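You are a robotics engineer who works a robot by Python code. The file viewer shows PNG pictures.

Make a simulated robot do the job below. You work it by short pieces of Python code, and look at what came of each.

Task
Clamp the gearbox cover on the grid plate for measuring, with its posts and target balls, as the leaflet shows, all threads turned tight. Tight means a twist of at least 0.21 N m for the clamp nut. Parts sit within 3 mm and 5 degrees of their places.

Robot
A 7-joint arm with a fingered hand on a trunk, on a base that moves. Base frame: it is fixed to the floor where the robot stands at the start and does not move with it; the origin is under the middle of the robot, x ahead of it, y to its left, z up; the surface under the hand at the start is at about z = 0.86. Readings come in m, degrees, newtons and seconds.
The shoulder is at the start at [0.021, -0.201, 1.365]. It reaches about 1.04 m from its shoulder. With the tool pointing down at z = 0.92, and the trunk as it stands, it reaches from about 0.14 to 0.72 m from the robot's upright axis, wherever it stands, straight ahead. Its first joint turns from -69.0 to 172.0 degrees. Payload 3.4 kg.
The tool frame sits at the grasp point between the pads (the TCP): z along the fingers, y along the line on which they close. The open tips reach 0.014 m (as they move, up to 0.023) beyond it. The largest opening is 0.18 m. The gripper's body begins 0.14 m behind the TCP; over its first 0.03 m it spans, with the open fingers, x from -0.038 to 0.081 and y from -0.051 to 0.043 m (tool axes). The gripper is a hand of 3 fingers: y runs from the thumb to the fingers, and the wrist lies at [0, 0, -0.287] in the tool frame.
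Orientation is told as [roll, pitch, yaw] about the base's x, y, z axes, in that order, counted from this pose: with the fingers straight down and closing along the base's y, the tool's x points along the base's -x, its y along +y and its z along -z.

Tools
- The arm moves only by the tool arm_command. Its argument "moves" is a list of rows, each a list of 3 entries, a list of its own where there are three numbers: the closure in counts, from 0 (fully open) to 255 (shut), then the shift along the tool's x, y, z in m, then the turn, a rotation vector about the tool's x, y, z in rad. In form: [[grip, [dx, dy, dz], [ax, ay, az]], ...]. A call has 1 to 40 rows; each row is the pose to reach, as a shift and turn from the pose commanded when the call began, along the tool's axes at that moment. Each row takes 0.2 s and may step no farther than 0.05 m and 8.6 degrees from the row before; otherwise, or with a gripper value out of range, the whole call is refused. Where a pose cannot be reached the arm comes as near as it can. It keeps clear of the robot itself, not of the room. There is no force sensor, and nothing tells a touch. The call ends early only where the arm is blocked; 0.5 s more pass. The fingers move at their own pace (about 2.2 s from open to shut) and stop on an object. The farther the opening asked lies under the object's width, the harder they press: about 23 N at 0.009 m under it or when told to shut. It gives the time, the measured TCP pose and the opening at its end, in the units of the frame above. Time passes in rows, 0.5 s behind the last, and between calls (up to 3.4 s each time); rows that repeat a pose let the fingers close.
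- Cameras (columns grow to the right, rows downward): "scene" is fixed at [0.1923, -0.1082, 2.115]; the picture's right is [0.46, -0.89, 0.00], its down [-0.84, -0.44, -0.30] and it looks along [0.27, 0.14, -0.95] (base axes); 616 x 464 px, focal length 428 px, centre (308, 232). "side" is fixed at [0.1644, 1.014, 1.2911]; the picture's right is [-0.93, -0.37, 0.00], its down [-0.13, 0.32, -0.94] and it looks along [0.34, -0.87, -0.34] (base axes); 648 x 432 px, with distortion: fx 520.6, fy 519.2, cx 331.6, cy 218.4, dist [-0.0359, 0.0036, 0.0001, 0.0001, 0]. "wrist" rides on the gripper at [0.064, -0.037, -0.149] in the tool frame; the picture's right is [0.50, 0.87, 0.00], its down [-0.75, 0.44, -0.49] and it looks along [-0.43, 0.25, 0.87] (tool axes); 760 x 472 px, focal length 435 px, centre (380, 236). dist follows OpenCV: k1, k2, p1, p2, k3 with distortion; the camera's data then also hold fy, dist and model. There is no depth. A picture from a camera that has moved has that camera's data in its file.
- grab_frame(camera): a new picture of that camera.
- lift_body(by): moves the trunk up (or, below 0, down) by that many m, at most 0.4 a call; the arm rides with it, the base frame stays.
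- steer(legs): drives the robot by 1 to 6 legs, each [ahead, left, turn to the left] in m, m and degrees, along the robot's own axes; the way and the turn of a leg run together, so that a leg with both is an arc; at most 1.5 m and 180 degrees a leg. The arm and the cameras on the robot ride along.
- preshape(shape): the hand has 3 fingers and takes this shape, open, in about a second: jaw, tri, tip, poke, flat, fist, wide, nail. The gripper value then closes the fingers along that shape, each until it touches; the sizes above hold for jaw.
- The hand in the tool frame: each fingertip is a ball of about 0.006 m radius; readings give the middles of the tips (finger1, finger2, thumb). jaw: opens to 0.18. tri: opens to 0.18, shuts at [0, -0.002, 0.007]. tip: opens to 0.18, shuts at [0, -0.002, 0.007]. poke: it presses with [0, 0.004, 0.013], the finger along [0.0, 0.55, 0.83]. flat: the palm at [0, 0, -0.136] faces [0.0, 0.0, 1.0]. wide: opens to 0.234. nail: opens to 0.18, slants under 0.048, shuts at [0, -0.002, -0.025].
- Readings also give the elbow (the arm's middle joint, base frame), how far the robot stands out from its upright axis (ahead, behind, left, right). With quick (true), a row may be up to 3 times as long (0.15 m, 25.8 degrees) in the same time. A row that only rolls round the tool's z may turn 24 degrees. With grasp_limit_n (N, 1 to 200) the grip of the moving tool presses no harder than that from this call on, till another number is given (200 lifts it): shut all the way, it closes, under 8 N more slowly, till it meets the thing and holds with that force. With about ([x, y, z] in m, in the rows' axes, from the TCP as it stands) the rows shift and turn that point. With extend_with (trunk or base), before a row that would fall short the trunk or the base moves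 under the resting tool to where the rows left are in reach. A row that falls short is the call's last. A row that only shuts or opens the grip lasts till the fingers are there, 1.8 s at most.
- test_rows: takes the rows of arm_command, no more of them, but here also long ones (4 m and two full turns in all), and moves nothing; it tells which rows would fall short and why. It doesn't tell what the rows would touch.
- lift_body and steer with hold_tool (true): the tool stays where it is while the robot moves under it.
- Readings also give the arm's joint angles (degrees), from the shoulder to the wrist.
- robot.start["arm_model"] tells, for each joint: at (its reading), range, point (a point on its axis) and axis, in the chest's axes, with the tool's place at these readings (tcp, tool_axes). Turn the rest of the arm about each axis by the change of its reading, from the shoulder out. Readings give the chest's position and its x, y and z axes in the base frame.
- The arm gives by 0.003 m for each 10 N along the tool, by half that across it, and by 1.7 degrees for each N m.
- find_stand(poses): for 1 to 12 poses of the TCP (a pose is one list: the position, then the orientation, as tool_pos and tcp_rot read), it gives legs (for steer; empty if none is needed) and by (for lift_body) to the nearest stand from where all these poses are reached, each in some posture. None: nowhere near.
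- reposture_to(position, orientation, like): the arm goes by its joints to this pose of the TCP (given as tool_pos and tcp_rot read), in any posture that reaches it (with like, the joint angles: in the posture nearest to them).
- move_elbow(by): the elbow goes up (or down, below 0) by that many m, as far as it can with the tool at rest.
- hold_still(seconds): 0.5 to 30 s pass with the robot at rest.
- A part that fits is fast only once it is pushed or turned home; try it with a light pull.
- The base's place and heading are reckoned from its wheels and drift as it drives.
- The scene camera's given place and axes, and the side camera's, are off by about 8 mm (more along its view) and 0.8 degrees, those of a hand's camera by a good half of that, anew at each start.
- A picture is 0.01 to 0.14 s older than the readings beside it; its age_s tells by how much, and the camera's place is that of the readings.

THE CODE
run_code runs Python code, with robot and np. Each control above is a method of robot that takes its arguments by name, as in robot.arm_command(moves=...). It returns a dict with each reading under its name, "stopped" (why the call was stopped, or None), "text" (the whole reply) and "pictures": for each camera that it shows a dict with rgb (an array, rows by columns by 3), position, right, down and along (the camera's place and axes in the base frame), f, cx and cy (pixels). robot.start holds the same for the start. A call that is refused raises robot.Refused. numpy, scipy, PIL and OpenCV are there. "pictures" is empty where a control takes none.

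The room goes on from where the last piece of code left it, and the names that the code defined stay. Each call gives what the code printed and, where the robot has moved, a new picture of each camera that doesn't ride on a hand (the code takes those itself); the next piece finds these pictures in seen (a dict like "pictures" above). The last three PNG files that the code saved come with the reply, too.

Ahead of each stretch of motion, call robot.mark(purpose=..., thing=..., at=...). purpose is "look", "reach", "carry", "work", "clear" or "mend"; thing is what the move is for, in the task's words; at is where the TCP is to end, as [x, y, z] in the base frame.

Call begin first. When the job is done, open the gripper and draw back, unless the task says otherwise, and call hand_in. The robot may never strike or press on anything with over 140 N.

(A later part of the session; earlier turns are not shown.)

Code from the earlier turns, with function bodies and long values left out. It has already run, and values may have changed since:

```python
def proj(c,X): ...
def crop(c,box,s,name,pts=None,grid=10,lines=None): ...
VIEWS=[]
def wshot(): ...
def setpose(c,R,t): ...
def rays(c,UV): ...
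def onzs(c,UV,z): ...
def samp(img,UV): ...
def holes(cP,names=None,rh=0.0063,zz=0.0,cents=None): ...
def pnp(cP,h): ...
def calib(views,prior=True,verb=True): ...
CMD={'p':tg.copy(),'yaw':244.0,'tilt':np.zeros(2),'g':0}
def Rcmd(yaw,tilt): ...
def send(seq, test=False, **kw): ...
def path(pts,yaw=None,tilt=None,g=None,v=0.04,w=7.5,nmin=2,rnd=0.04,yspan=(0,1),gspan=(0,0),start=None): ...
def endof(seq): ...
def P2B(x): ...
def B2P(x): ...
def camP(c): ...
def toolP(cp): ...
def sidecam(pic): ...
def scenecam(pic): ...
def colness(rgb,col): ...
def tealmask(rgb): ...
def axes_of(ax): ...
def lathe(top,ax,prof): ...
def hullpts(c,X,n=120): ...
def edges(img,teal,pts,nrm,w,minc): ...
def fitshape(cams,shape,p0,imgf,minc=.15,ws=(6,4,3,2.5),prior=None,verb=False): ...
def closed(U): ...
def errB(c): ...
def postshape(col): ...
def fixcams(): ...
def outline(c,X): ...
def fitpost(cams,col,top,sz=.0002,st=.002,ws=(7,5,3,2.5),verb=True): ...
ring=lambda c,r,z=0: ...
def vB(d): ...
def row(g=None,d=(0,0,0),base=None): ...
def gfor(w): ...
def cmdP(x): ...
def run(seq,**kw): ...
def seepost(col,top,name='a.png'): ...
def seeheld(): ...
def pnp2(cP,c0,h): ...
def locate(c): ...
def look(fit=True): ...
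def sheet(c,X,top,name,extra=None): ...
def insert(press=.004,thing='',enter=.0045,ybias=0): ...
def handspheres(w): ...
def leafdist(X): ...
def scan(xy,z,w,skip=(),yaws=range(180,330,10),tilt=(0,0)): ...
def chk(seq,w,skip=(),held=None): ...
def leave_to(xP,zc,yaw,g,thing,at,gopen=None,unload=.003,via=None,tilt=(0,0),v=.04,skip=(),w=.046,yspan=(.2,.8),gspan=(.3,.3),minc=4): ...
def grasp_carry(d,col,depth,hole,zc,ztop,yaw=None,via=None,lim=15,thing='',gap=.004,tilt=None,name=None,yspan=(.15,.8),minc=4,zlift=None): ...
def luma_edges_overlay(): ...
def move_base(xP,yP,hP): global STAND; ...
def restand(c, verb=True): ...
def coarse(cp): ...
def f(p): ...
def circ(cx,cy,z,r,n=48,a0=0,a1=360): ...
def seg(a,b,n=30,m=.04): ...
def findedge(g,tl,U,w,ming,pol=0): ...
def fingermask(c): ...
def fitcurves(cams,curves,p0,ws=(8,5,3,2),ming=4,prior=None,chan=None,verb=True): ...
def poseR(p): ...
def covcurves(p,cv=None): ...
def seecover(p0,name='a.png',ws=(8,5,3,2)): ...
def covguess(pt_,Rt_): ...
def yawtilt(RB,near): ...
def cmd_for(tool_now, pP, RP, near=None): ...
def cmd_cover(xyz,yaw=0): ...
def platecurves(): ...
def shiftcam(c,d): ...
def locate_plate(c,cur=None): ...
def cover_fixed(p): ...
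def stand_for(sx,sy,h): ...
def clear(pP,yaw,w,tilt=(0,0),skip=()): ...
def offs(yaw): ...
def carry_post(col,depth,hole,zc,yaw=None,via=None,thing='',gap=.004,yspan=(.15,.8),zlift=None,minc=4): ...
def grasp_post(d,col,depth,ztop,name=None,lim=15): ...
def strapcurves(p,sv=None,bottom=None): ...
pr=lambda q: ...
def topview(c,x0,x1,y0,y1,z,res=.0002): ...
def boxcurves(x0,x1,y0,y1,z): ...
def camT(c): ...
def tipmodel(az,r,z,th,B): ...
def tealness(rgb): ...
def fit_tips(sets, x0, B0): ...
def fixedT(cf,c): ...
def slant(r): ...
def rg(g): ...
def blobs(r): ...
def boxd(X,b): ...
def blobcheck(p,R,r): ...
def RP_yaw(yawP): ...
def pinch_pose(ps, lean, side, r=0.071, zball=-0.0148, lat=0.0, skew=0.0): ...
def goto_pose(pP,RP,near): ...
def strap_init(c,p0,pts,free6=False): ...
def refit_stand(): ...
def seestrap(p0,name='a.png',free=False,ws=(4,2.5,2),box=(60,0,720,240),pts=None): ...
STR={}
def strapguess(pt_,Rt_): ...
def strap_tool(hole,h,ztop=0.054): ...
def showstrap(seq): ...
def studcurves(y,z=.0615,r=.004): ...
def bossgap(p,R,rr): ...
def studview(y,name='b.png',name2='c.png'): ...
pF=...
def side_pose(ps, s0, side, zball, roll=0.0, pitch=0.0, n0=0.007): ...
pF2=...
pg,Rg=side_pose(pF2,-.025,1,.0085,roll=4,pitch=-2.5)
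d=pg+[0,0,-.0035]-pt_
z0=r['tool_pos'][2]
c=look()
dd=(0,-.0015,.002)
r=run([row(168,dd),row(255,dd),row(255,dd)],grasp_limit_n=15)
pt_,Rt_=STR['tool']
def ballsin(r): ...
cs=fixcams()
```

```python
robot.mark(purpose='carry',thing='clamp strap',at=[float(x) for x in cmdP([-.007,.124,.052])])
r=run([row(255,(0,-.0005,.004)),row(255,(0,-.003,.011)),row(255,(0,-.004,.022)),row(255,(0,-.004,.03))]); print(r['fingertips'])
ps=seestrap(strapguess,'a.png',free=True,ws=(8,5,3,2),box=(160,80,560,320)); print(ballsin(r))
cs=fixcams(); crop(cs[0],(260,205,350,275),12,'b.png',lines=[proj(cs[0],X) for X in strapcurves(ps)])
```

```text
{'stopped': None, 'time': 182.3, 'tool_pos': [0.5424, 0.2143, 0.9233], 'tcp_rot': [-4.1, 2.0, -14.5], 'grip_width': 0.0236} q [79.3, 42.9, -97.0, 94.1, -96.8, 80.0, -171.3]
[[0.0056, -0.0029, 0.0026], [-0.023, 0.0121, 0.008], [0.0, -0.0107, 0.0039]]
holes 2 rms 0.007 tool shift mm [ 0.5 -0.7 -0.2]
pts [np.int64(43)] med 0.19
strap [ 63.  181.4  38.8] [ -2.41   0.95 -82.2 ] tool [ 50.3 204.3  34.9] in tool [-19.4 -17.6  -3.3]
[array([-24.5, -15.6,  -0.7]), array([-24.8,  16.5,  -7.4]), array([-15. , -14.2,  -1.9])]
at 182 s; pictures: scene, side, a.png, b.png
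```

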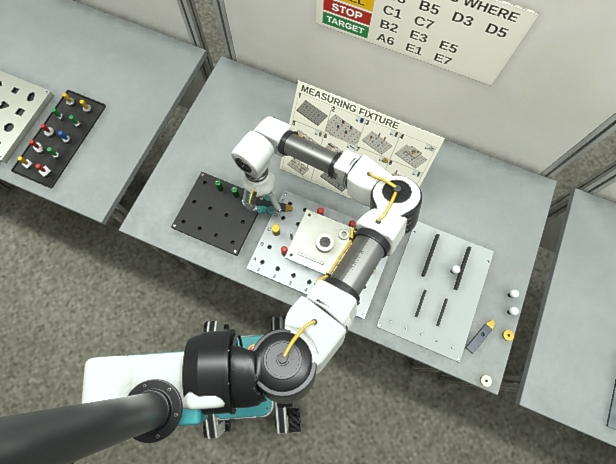

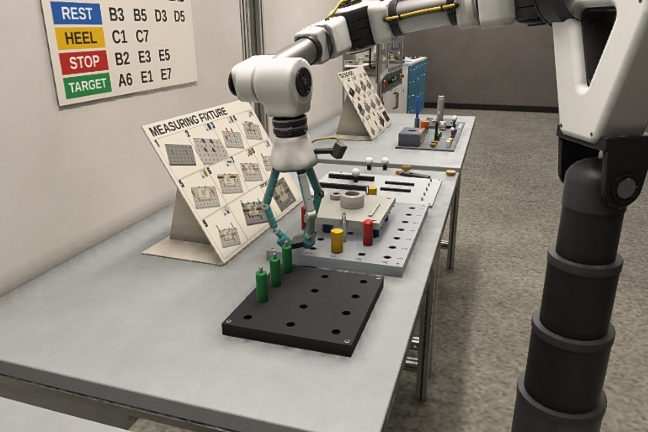

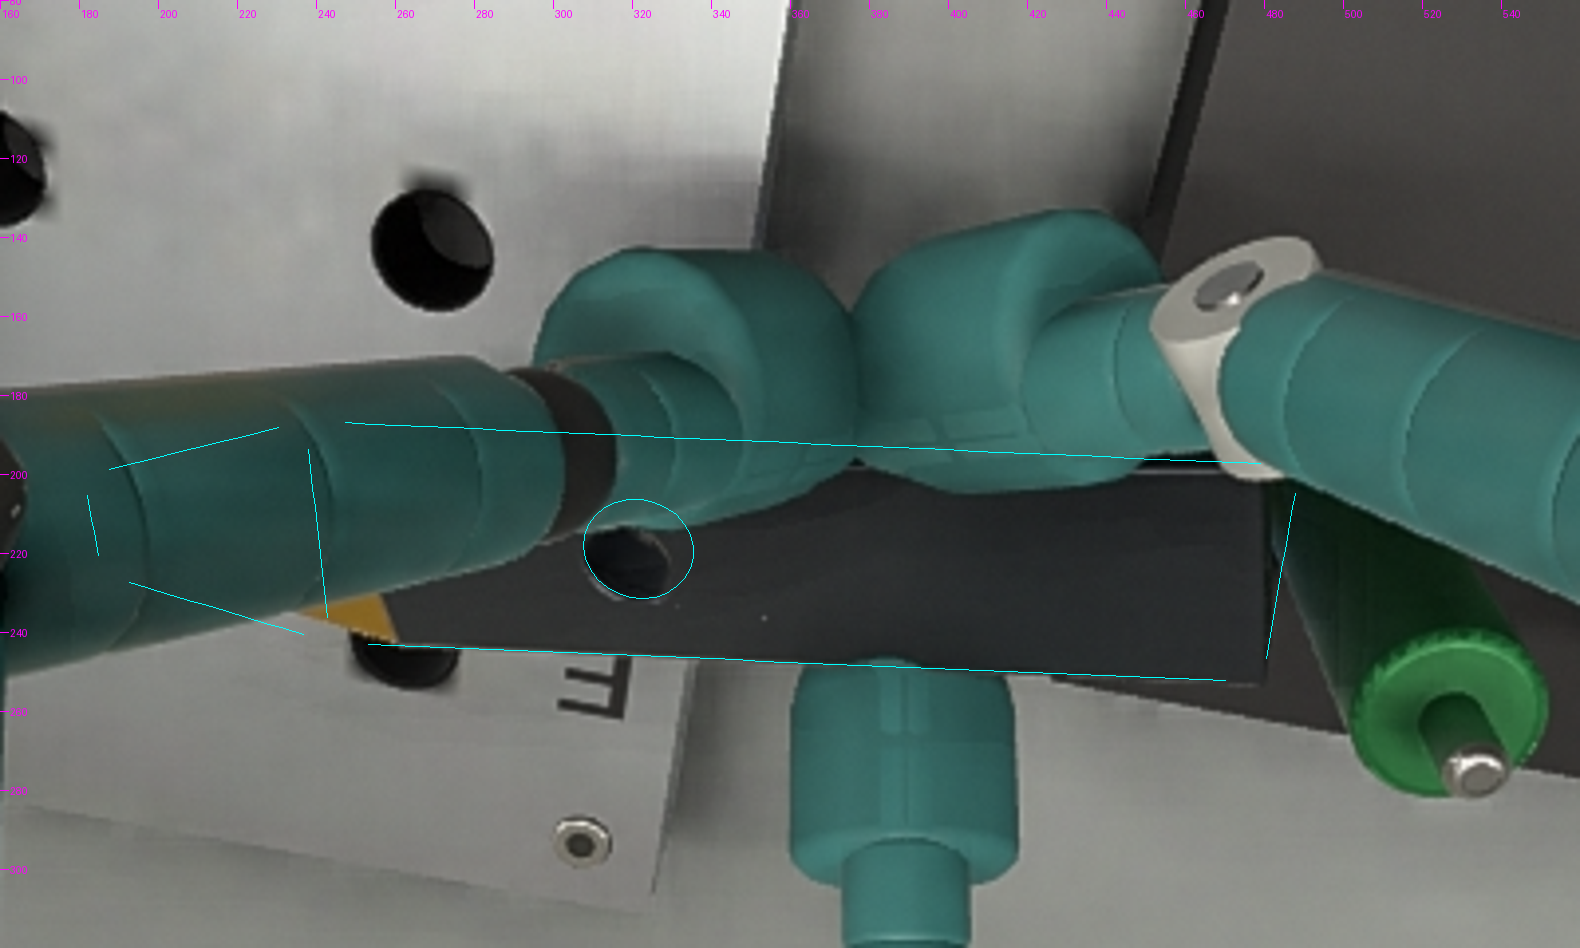

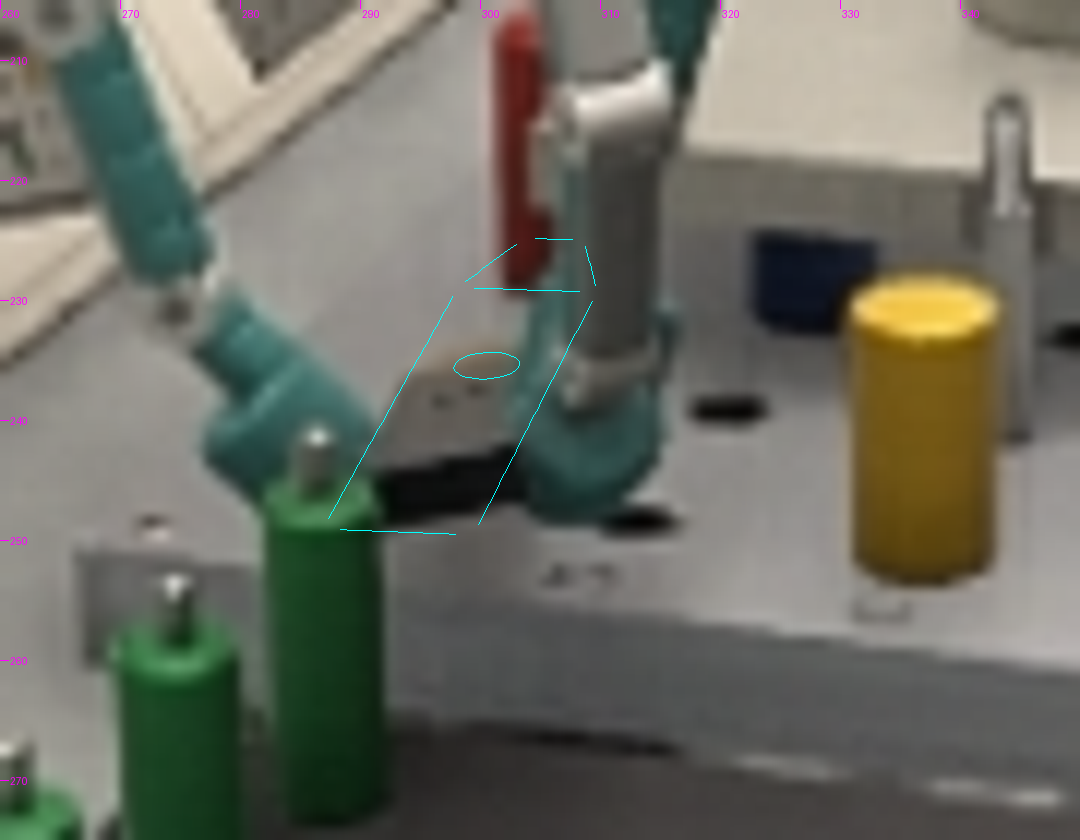

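```python
c=VIEWS[-1]; cs=fixcams()
p0=strap_init(c['P'],np.r_[ps[:3]-[0,0,.008],.02,.02,ps[5]],{'hl':(479.5,253.5),'hr':(481.5,200),'nl':(261,243),'o':(318.5,222)},True); print(p0)
pD=fitcurves([c['P'],cs[0]],lambda p,i:strapcurves(p),p0,ws=(3,2,1.5),prior=lambda q:np.r_[(q[:3]-p0[:3])/.004,(q[3:5]-p0[3:5])/.01])
print((pD[:3]*1e3).round(1),np.degrees(pD[3:]*10).round(2)); Rs=poseR(pD)
for k,X in dict(tip=[.052,0,-.01],nl=[.03,.0116,-.01],nr=[.03,-.0116,-.01],hl=[-.0615,.0116,-.01],hr=[-.0615,-.0116,-.01]).items(): print(k,((pD[:3]+Rs@X)*1e3).round(1))
crop(c['P'],(160,80,560,320),3.9,'a.png',grid=20,lines=[proj(c['P'],X) for X in strapcurves(pD)])
crop(cs[0],(260,205,350,275),12,'b.png',lines=[proj(cs[0],X) for X in strapcurves(pD)])
crop(cs[1],(235,180,315,240),14,'c.png',lines=[proj(cs[1],X) for X in strapcurves(pD)])
```

```text
[ 0.06707884  0.18028768  0.03349774  0.0168904   0.02301197 -0.12782323]
pts [np.int64(53), np.int64(41)] med 0.24
[ 67.5 180.5  32.5] [ 10.27  11.84 -72.82]
tip [ 79.6 133.7  10.9]
nl [ 84.6 157.8  14.3]
nr [ 62.7 150.6  17.6]
hl [ 59.7 243.3  35.3]
hr [ 37.9 236.2  38.6]
at 182 s; pictures: a.png, b.png, c.png
```

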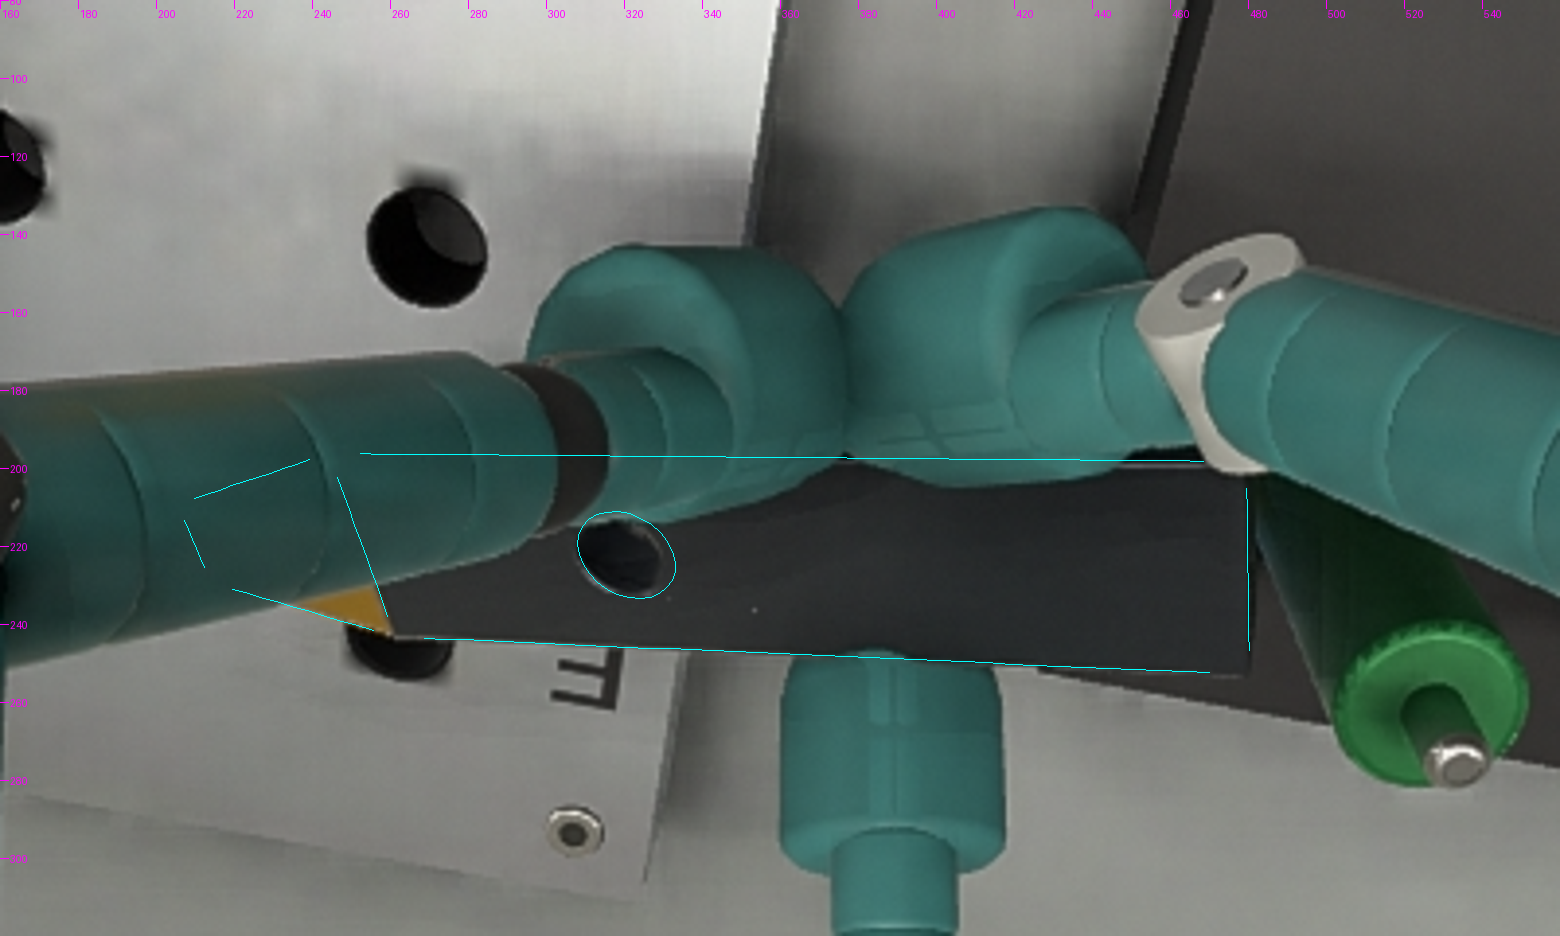

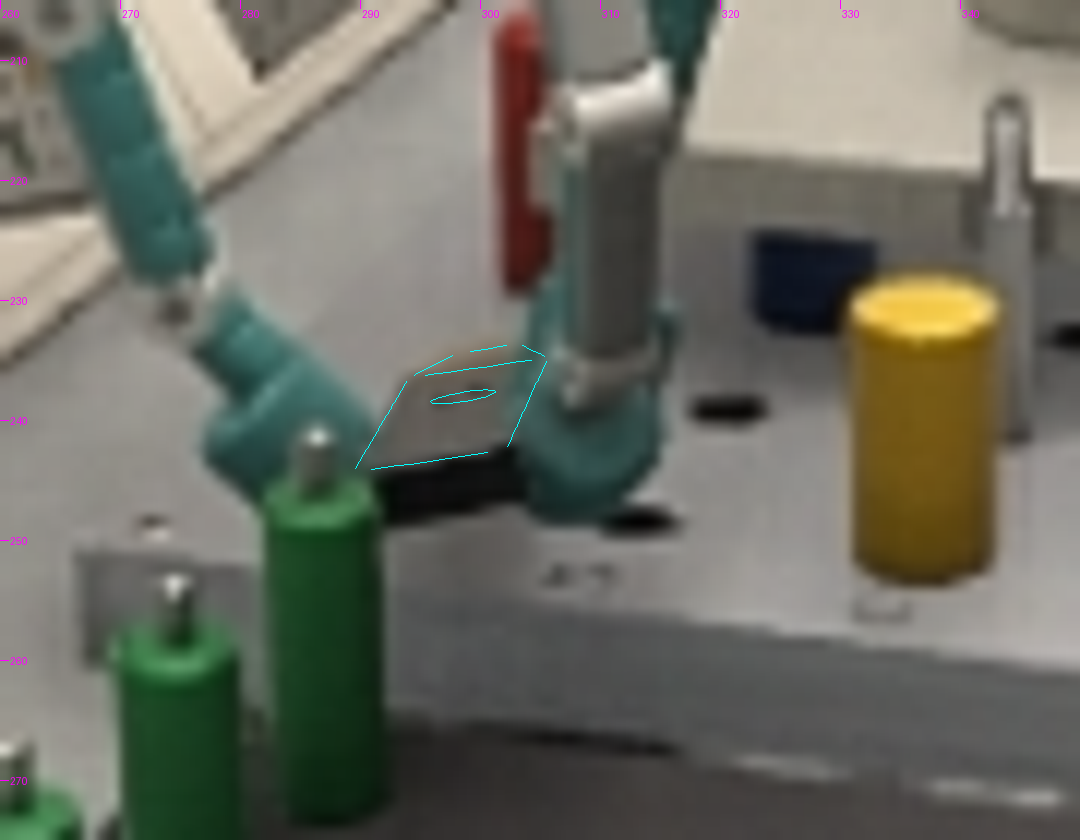

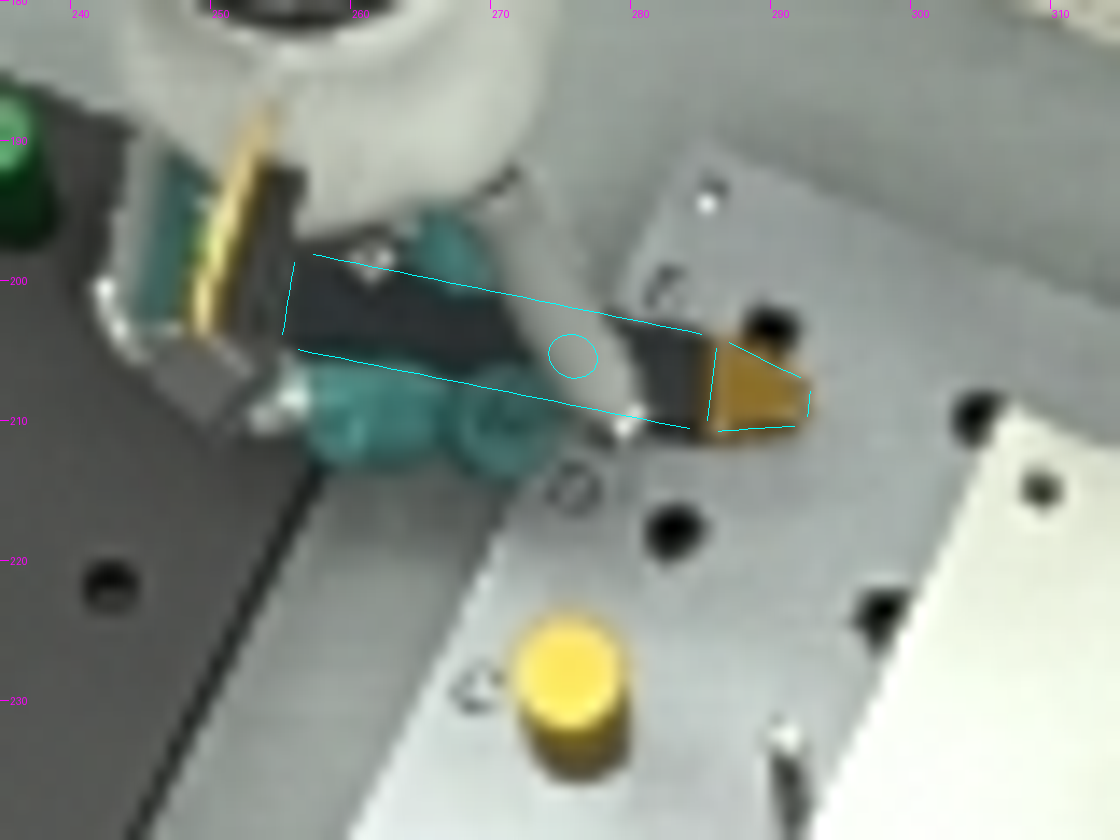

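```python
pt_,Rt_=toolP(VIEWS[-1]['P'])
pn=np.array([.061,.18,.01,0,0,np.radians(273)/10]); _,Rn=side_pose(pn,-.022,1,.007,roll=0,pitch=-1.5)
pb,y_,t_=cmd_for((pt_,Rt_),[.052,.203,.0085],Rn); print(y_,t_)
robot.mark(purpose='mend',thing='clamp strap',at=[float(x) for x in pb])
seq=path([pb],yaw=y_,tilt=t_,v=.006,yspan=(0,.5))
e=seq[-1]; seq+=[(215,e[1],e[2],e[3]),(195,e[1]+[0,0,.001],e[2],e[3]),(172,e[1]+[0,0,.002],e[2],e[3]),(172,e[1]+[0,0,.002],e[2],e[3])]
r=run(seq); print(r['fingertips'],np.array(r['tool_pos'])-CMD['p'])
c=look(); pt_,Rt_=toolP(c['P']); print(pt_)
crop(c['P'],(160,80,560,320),3.9,'a.png',grid=20)
```

```text
337.91557489369814 [-1.45759342 -0.05738628]
{'stopped': None, 'time': 185.0, 'tool_pos': [0.5424, 0.2122, 0.8988], 'tcp_rot': [-1.0, -0.8, -21.8], 'grip_width': 0.0591} q [77.5, 43.9, -98.4, 96.3, -102.1, 75.3, -161.2]
[[0.0309, 0.0173, 0.009], [-0.0322, 0.0171, 0.0063], [-0.0005, -0.0354, 0.0073]] [0.00279707 0.00028247 0.00109635]
holes 2 rms 0.008 tool shift mm [ 1.  -0.6  0.4]
[0.05193724 0.20246997 0.01025027]
at 185 s; pictures: scene, side, a.png
```

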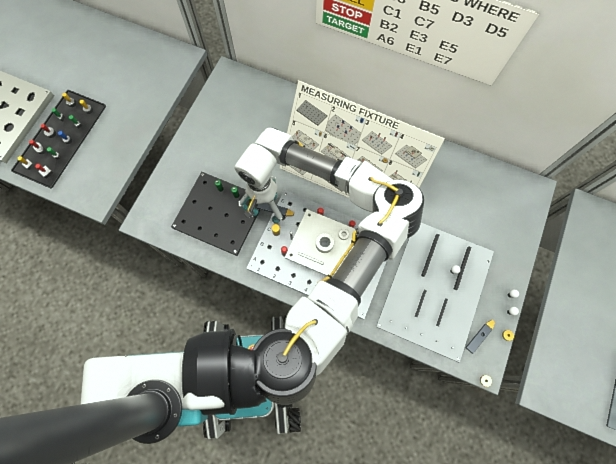

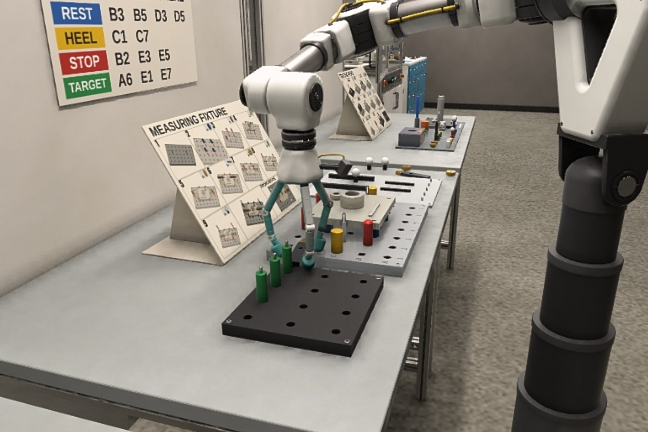

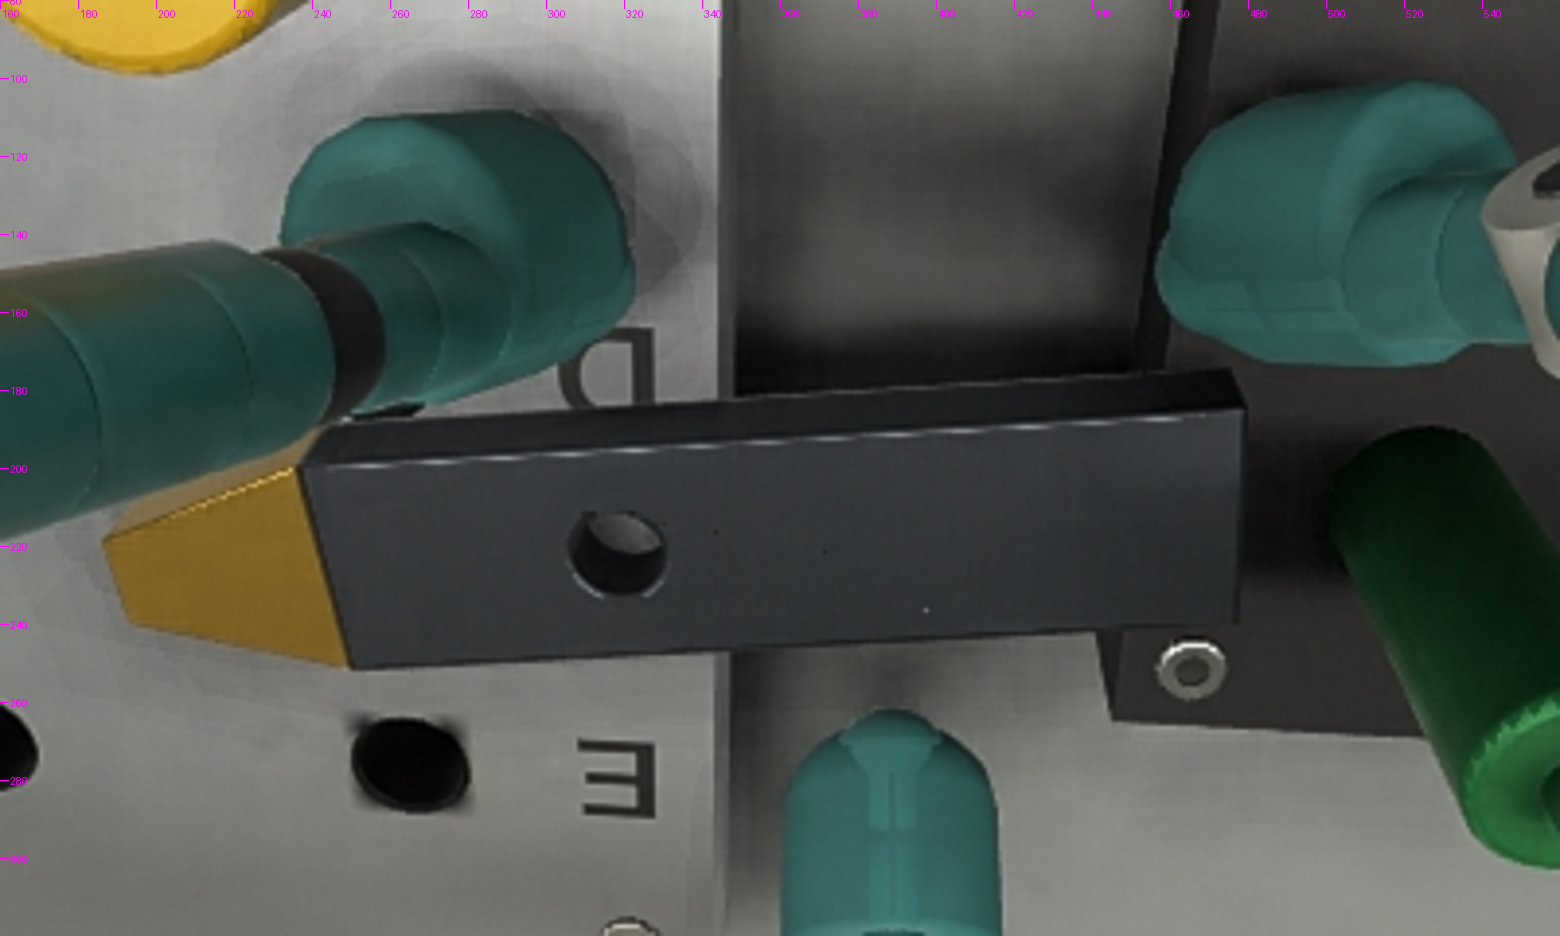

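```python
p0=strap_init(c['P'],pn,{'hl':(477.5,239.5),'hr':(479,184.5),'nl':(250,251.5),'nr':(237,199.5),'o':(318.5,222.5)},False)
pF3=fitcurves([c['P']],lambda p,i:strapcurves(p),p0,ws=(3,2,2),prior=lambda q:np.r_[(q[2]-.01)/.0005,(q[3:5])/.001])
print((pF3[:3]*1e3).round(1),np.degrees(pF3[3:]*10).round(2))
pg,Rg=side_pose(pF3,-.011,1,.0062,roll=0,pitch=0,n0=.007); print(pg)
pb,y_,t_=cmd_for((pt_,Rt_),pg,Rg); print(y_,t_,clear(pg,y_,.058,t_))
seq=[(172,(CMD['p']+pb)/2+[0,0,.0012],(CMD['yaw']+y_)/2,(CMD['tilt']+t_)/2),(172,pb+[0,0,.001],y_,t_),(185,pb,y_,t_),(205,pb,y_,t_),(218,pb,y_,t_),(218,pb,y_,t_),(218,pb,y_,t_)]
r=run(seq,grasp_limit_n=200); print(r['fingertips'],np.array(r['tool_pos'])-CMD['p'])
ps=seestrap(pF3,'a.png',free=True,ws=(8,5,3,2),box=(160,80,600,320)); print(ballsin(r))
```

```text
pts [np.int64(142)] med 0.22
[ 65.4 176.2   9.5] [ 2.0000e-02 -2.4000e+00  2.7706e+02]
[0.0571055  0.18623212 0.0082    ]
341.7890394003854 [-0.30370124  0.25049004] ('C1', np.float64(14.6))
{'stopped': None, 'time': 187.5, 'tool_pos': [0.5485, 0.1976, 0.8975], 'tcp_rot': [-0.3, 0.2, -18.3], 'grip_width': 0.0281} q [77.2, 46.7, -98.4, 96.9, -101.4, 74.0, -167.1]
[[0.0076, -0.0058, 0.0011], [-0.0169, 0.0154, 0.0054], [0.0003, -0.0124, 0.0025]] [0.0023184  0.00140188 0.00184662]
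no holes
pts [np.int64(33)] med 0.11
strap [ 69.7 177.9   4.6] [ -0.47  -1.67 276.75] tool [ 56.2 187.4  10.1] in tool [-16.1  -3.3   5.5]
[array([ -9.6, -21.5,  10. ]), array([-15.7,  10.2,   4.7]), array([ -0.3, -18.5,   8.4])]
at 188 s; pictures: scene, side, a.png
```

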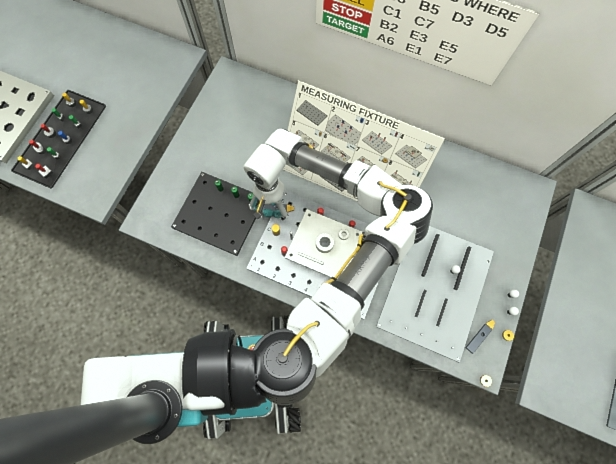

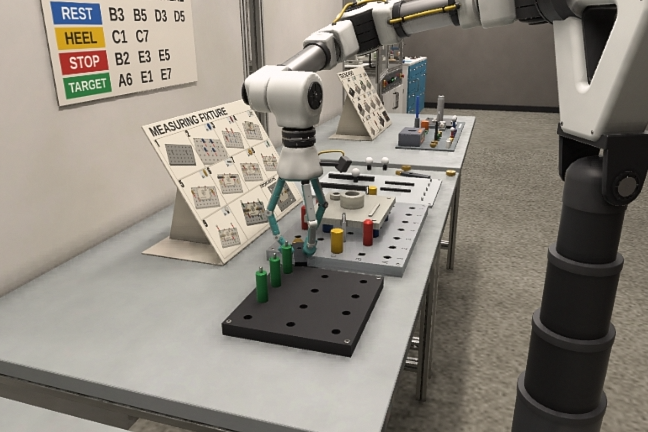

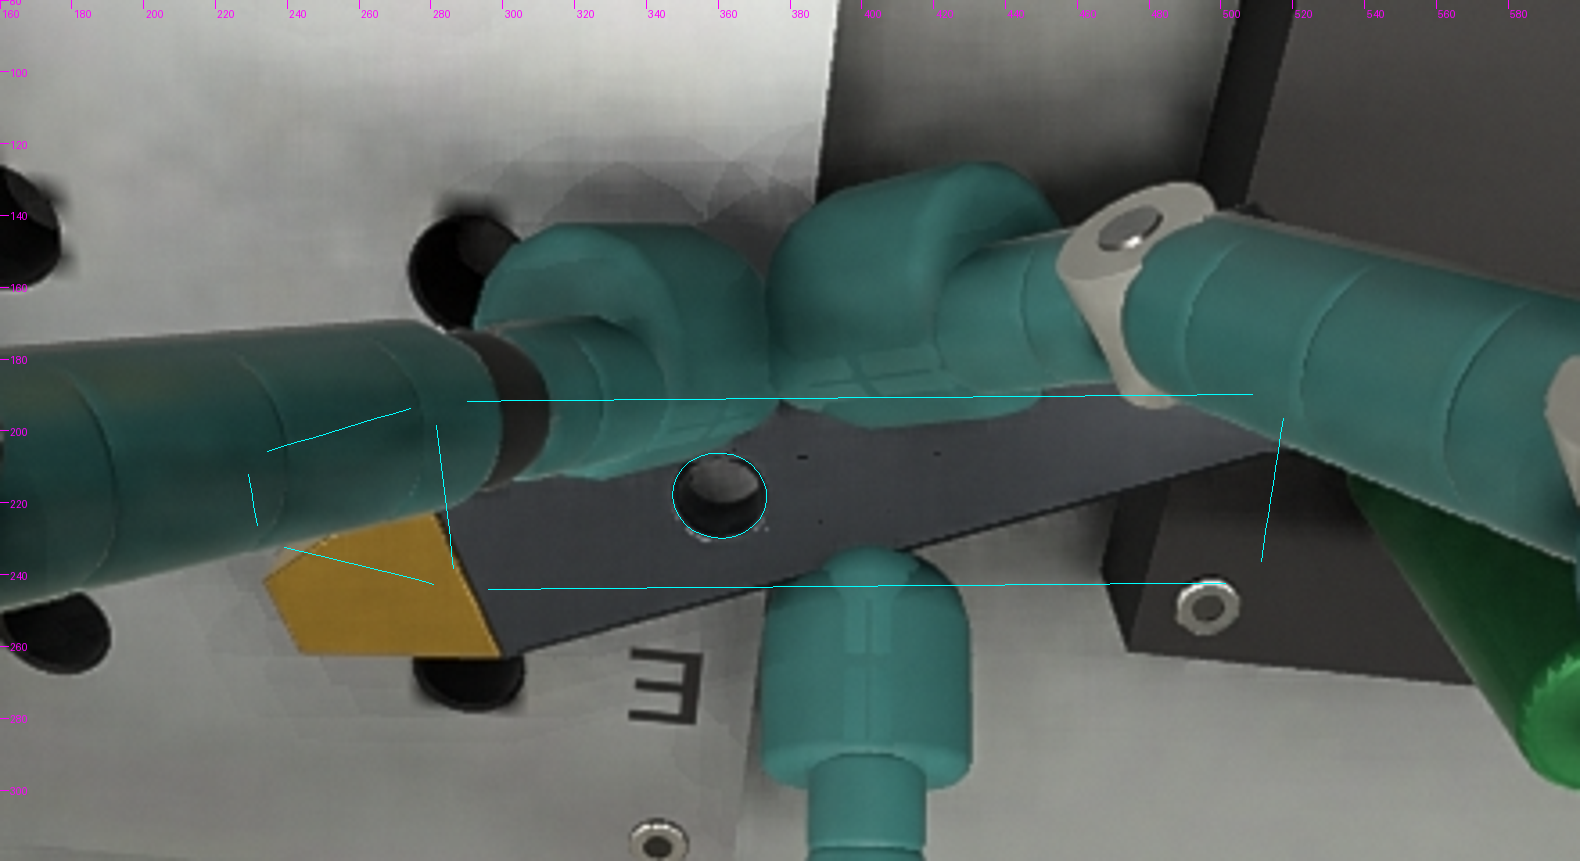

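```python
c=VIEWS[-1]; cs=fixcams(); locate_plate(c)
p0=strap_init(c['P'],np.r_[.066,.177,.011,0,0,np.radians(292)/10],{'nl':(299.5,263),'tl':(243.5,261.5),'tr':(233.5,242),'o':(360.5,218)},True); print(p0)
pD=fitcurves([c['P'],cs[0],cs[1]],lambda p,i:strapcurves(p),p0,ws=(4,3,2,1.5),prior=lambda q:np.r_[(q[:3]-p0[:3])/.004,(q[3:5]-p0[3:5])/.02])
print((pD[:3]*1e3).round(1),np.degrees(pD[3:]*10).round(2)); Rs=poseR(pD)
for k,X in dict(tip=[.052,0,-.01],nl=[.03,.0116,-.01],nr=[.03,-.0116,-.01],hl=[-.0615,.0116,-.01],hr=[-.0615,-.0116,-.01]).items(): print(k,((pD[:3]+Rs@X)*1e3).round(1))
pt_,Rt_=toolP(c['P']); STR.update(t=Rt_.T@(pD[:3]-pt_),R=Rt_.T@Rs,p=pD,tool=(pt_,Rt_)); print(pt_,ballsin(r))
crop(c['P'],(160,80,560,320),3.9,'a.png',grid=20,lines=[proj(c['P'],X) for X in strapcurves(pD)])
crop(cs[0],(260,205,350,275),12,'b.png',lines=[proj(cs[0],X) for X in strapcurves(pD)])
crop(cs[1],(235,180,315,240),14,'c.png',lines=[proj(cs[1],X) for X in strapcurves(pD)])
```

```text
plate edge fit [np.int64(0), np.int64(0), np.int64(2)] [0.35 0.   0.31] -0.0
[ 0.06710091  0.1780635   0.01047277  0.00061986 -0.00192282  0.51260915]
pts [np.int64(76), np.int64(76), np.int64(45)] med 0.38
[ 67.3 178.1  10. ] [  1.32  -4.89 293.54]
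tip [ 88.9 130.7   0.7]
nl [ 90.7 155.5   1.4]
nr [ 69.6 146.2  -0.6]
hl [5.430e+01 2.394e+02 2.000e-01]
hr [ 33.1 230.1  -1.8]
[0.05654299 0.18735201 0.01041168] [array([-14.3, -15.2,   5.7]), array([-11. ,  16.5,  -1.6]), array([ -4.5, -15.1,   4.2])]
at 188 s; pictures: a.png, b.png, c.png
```

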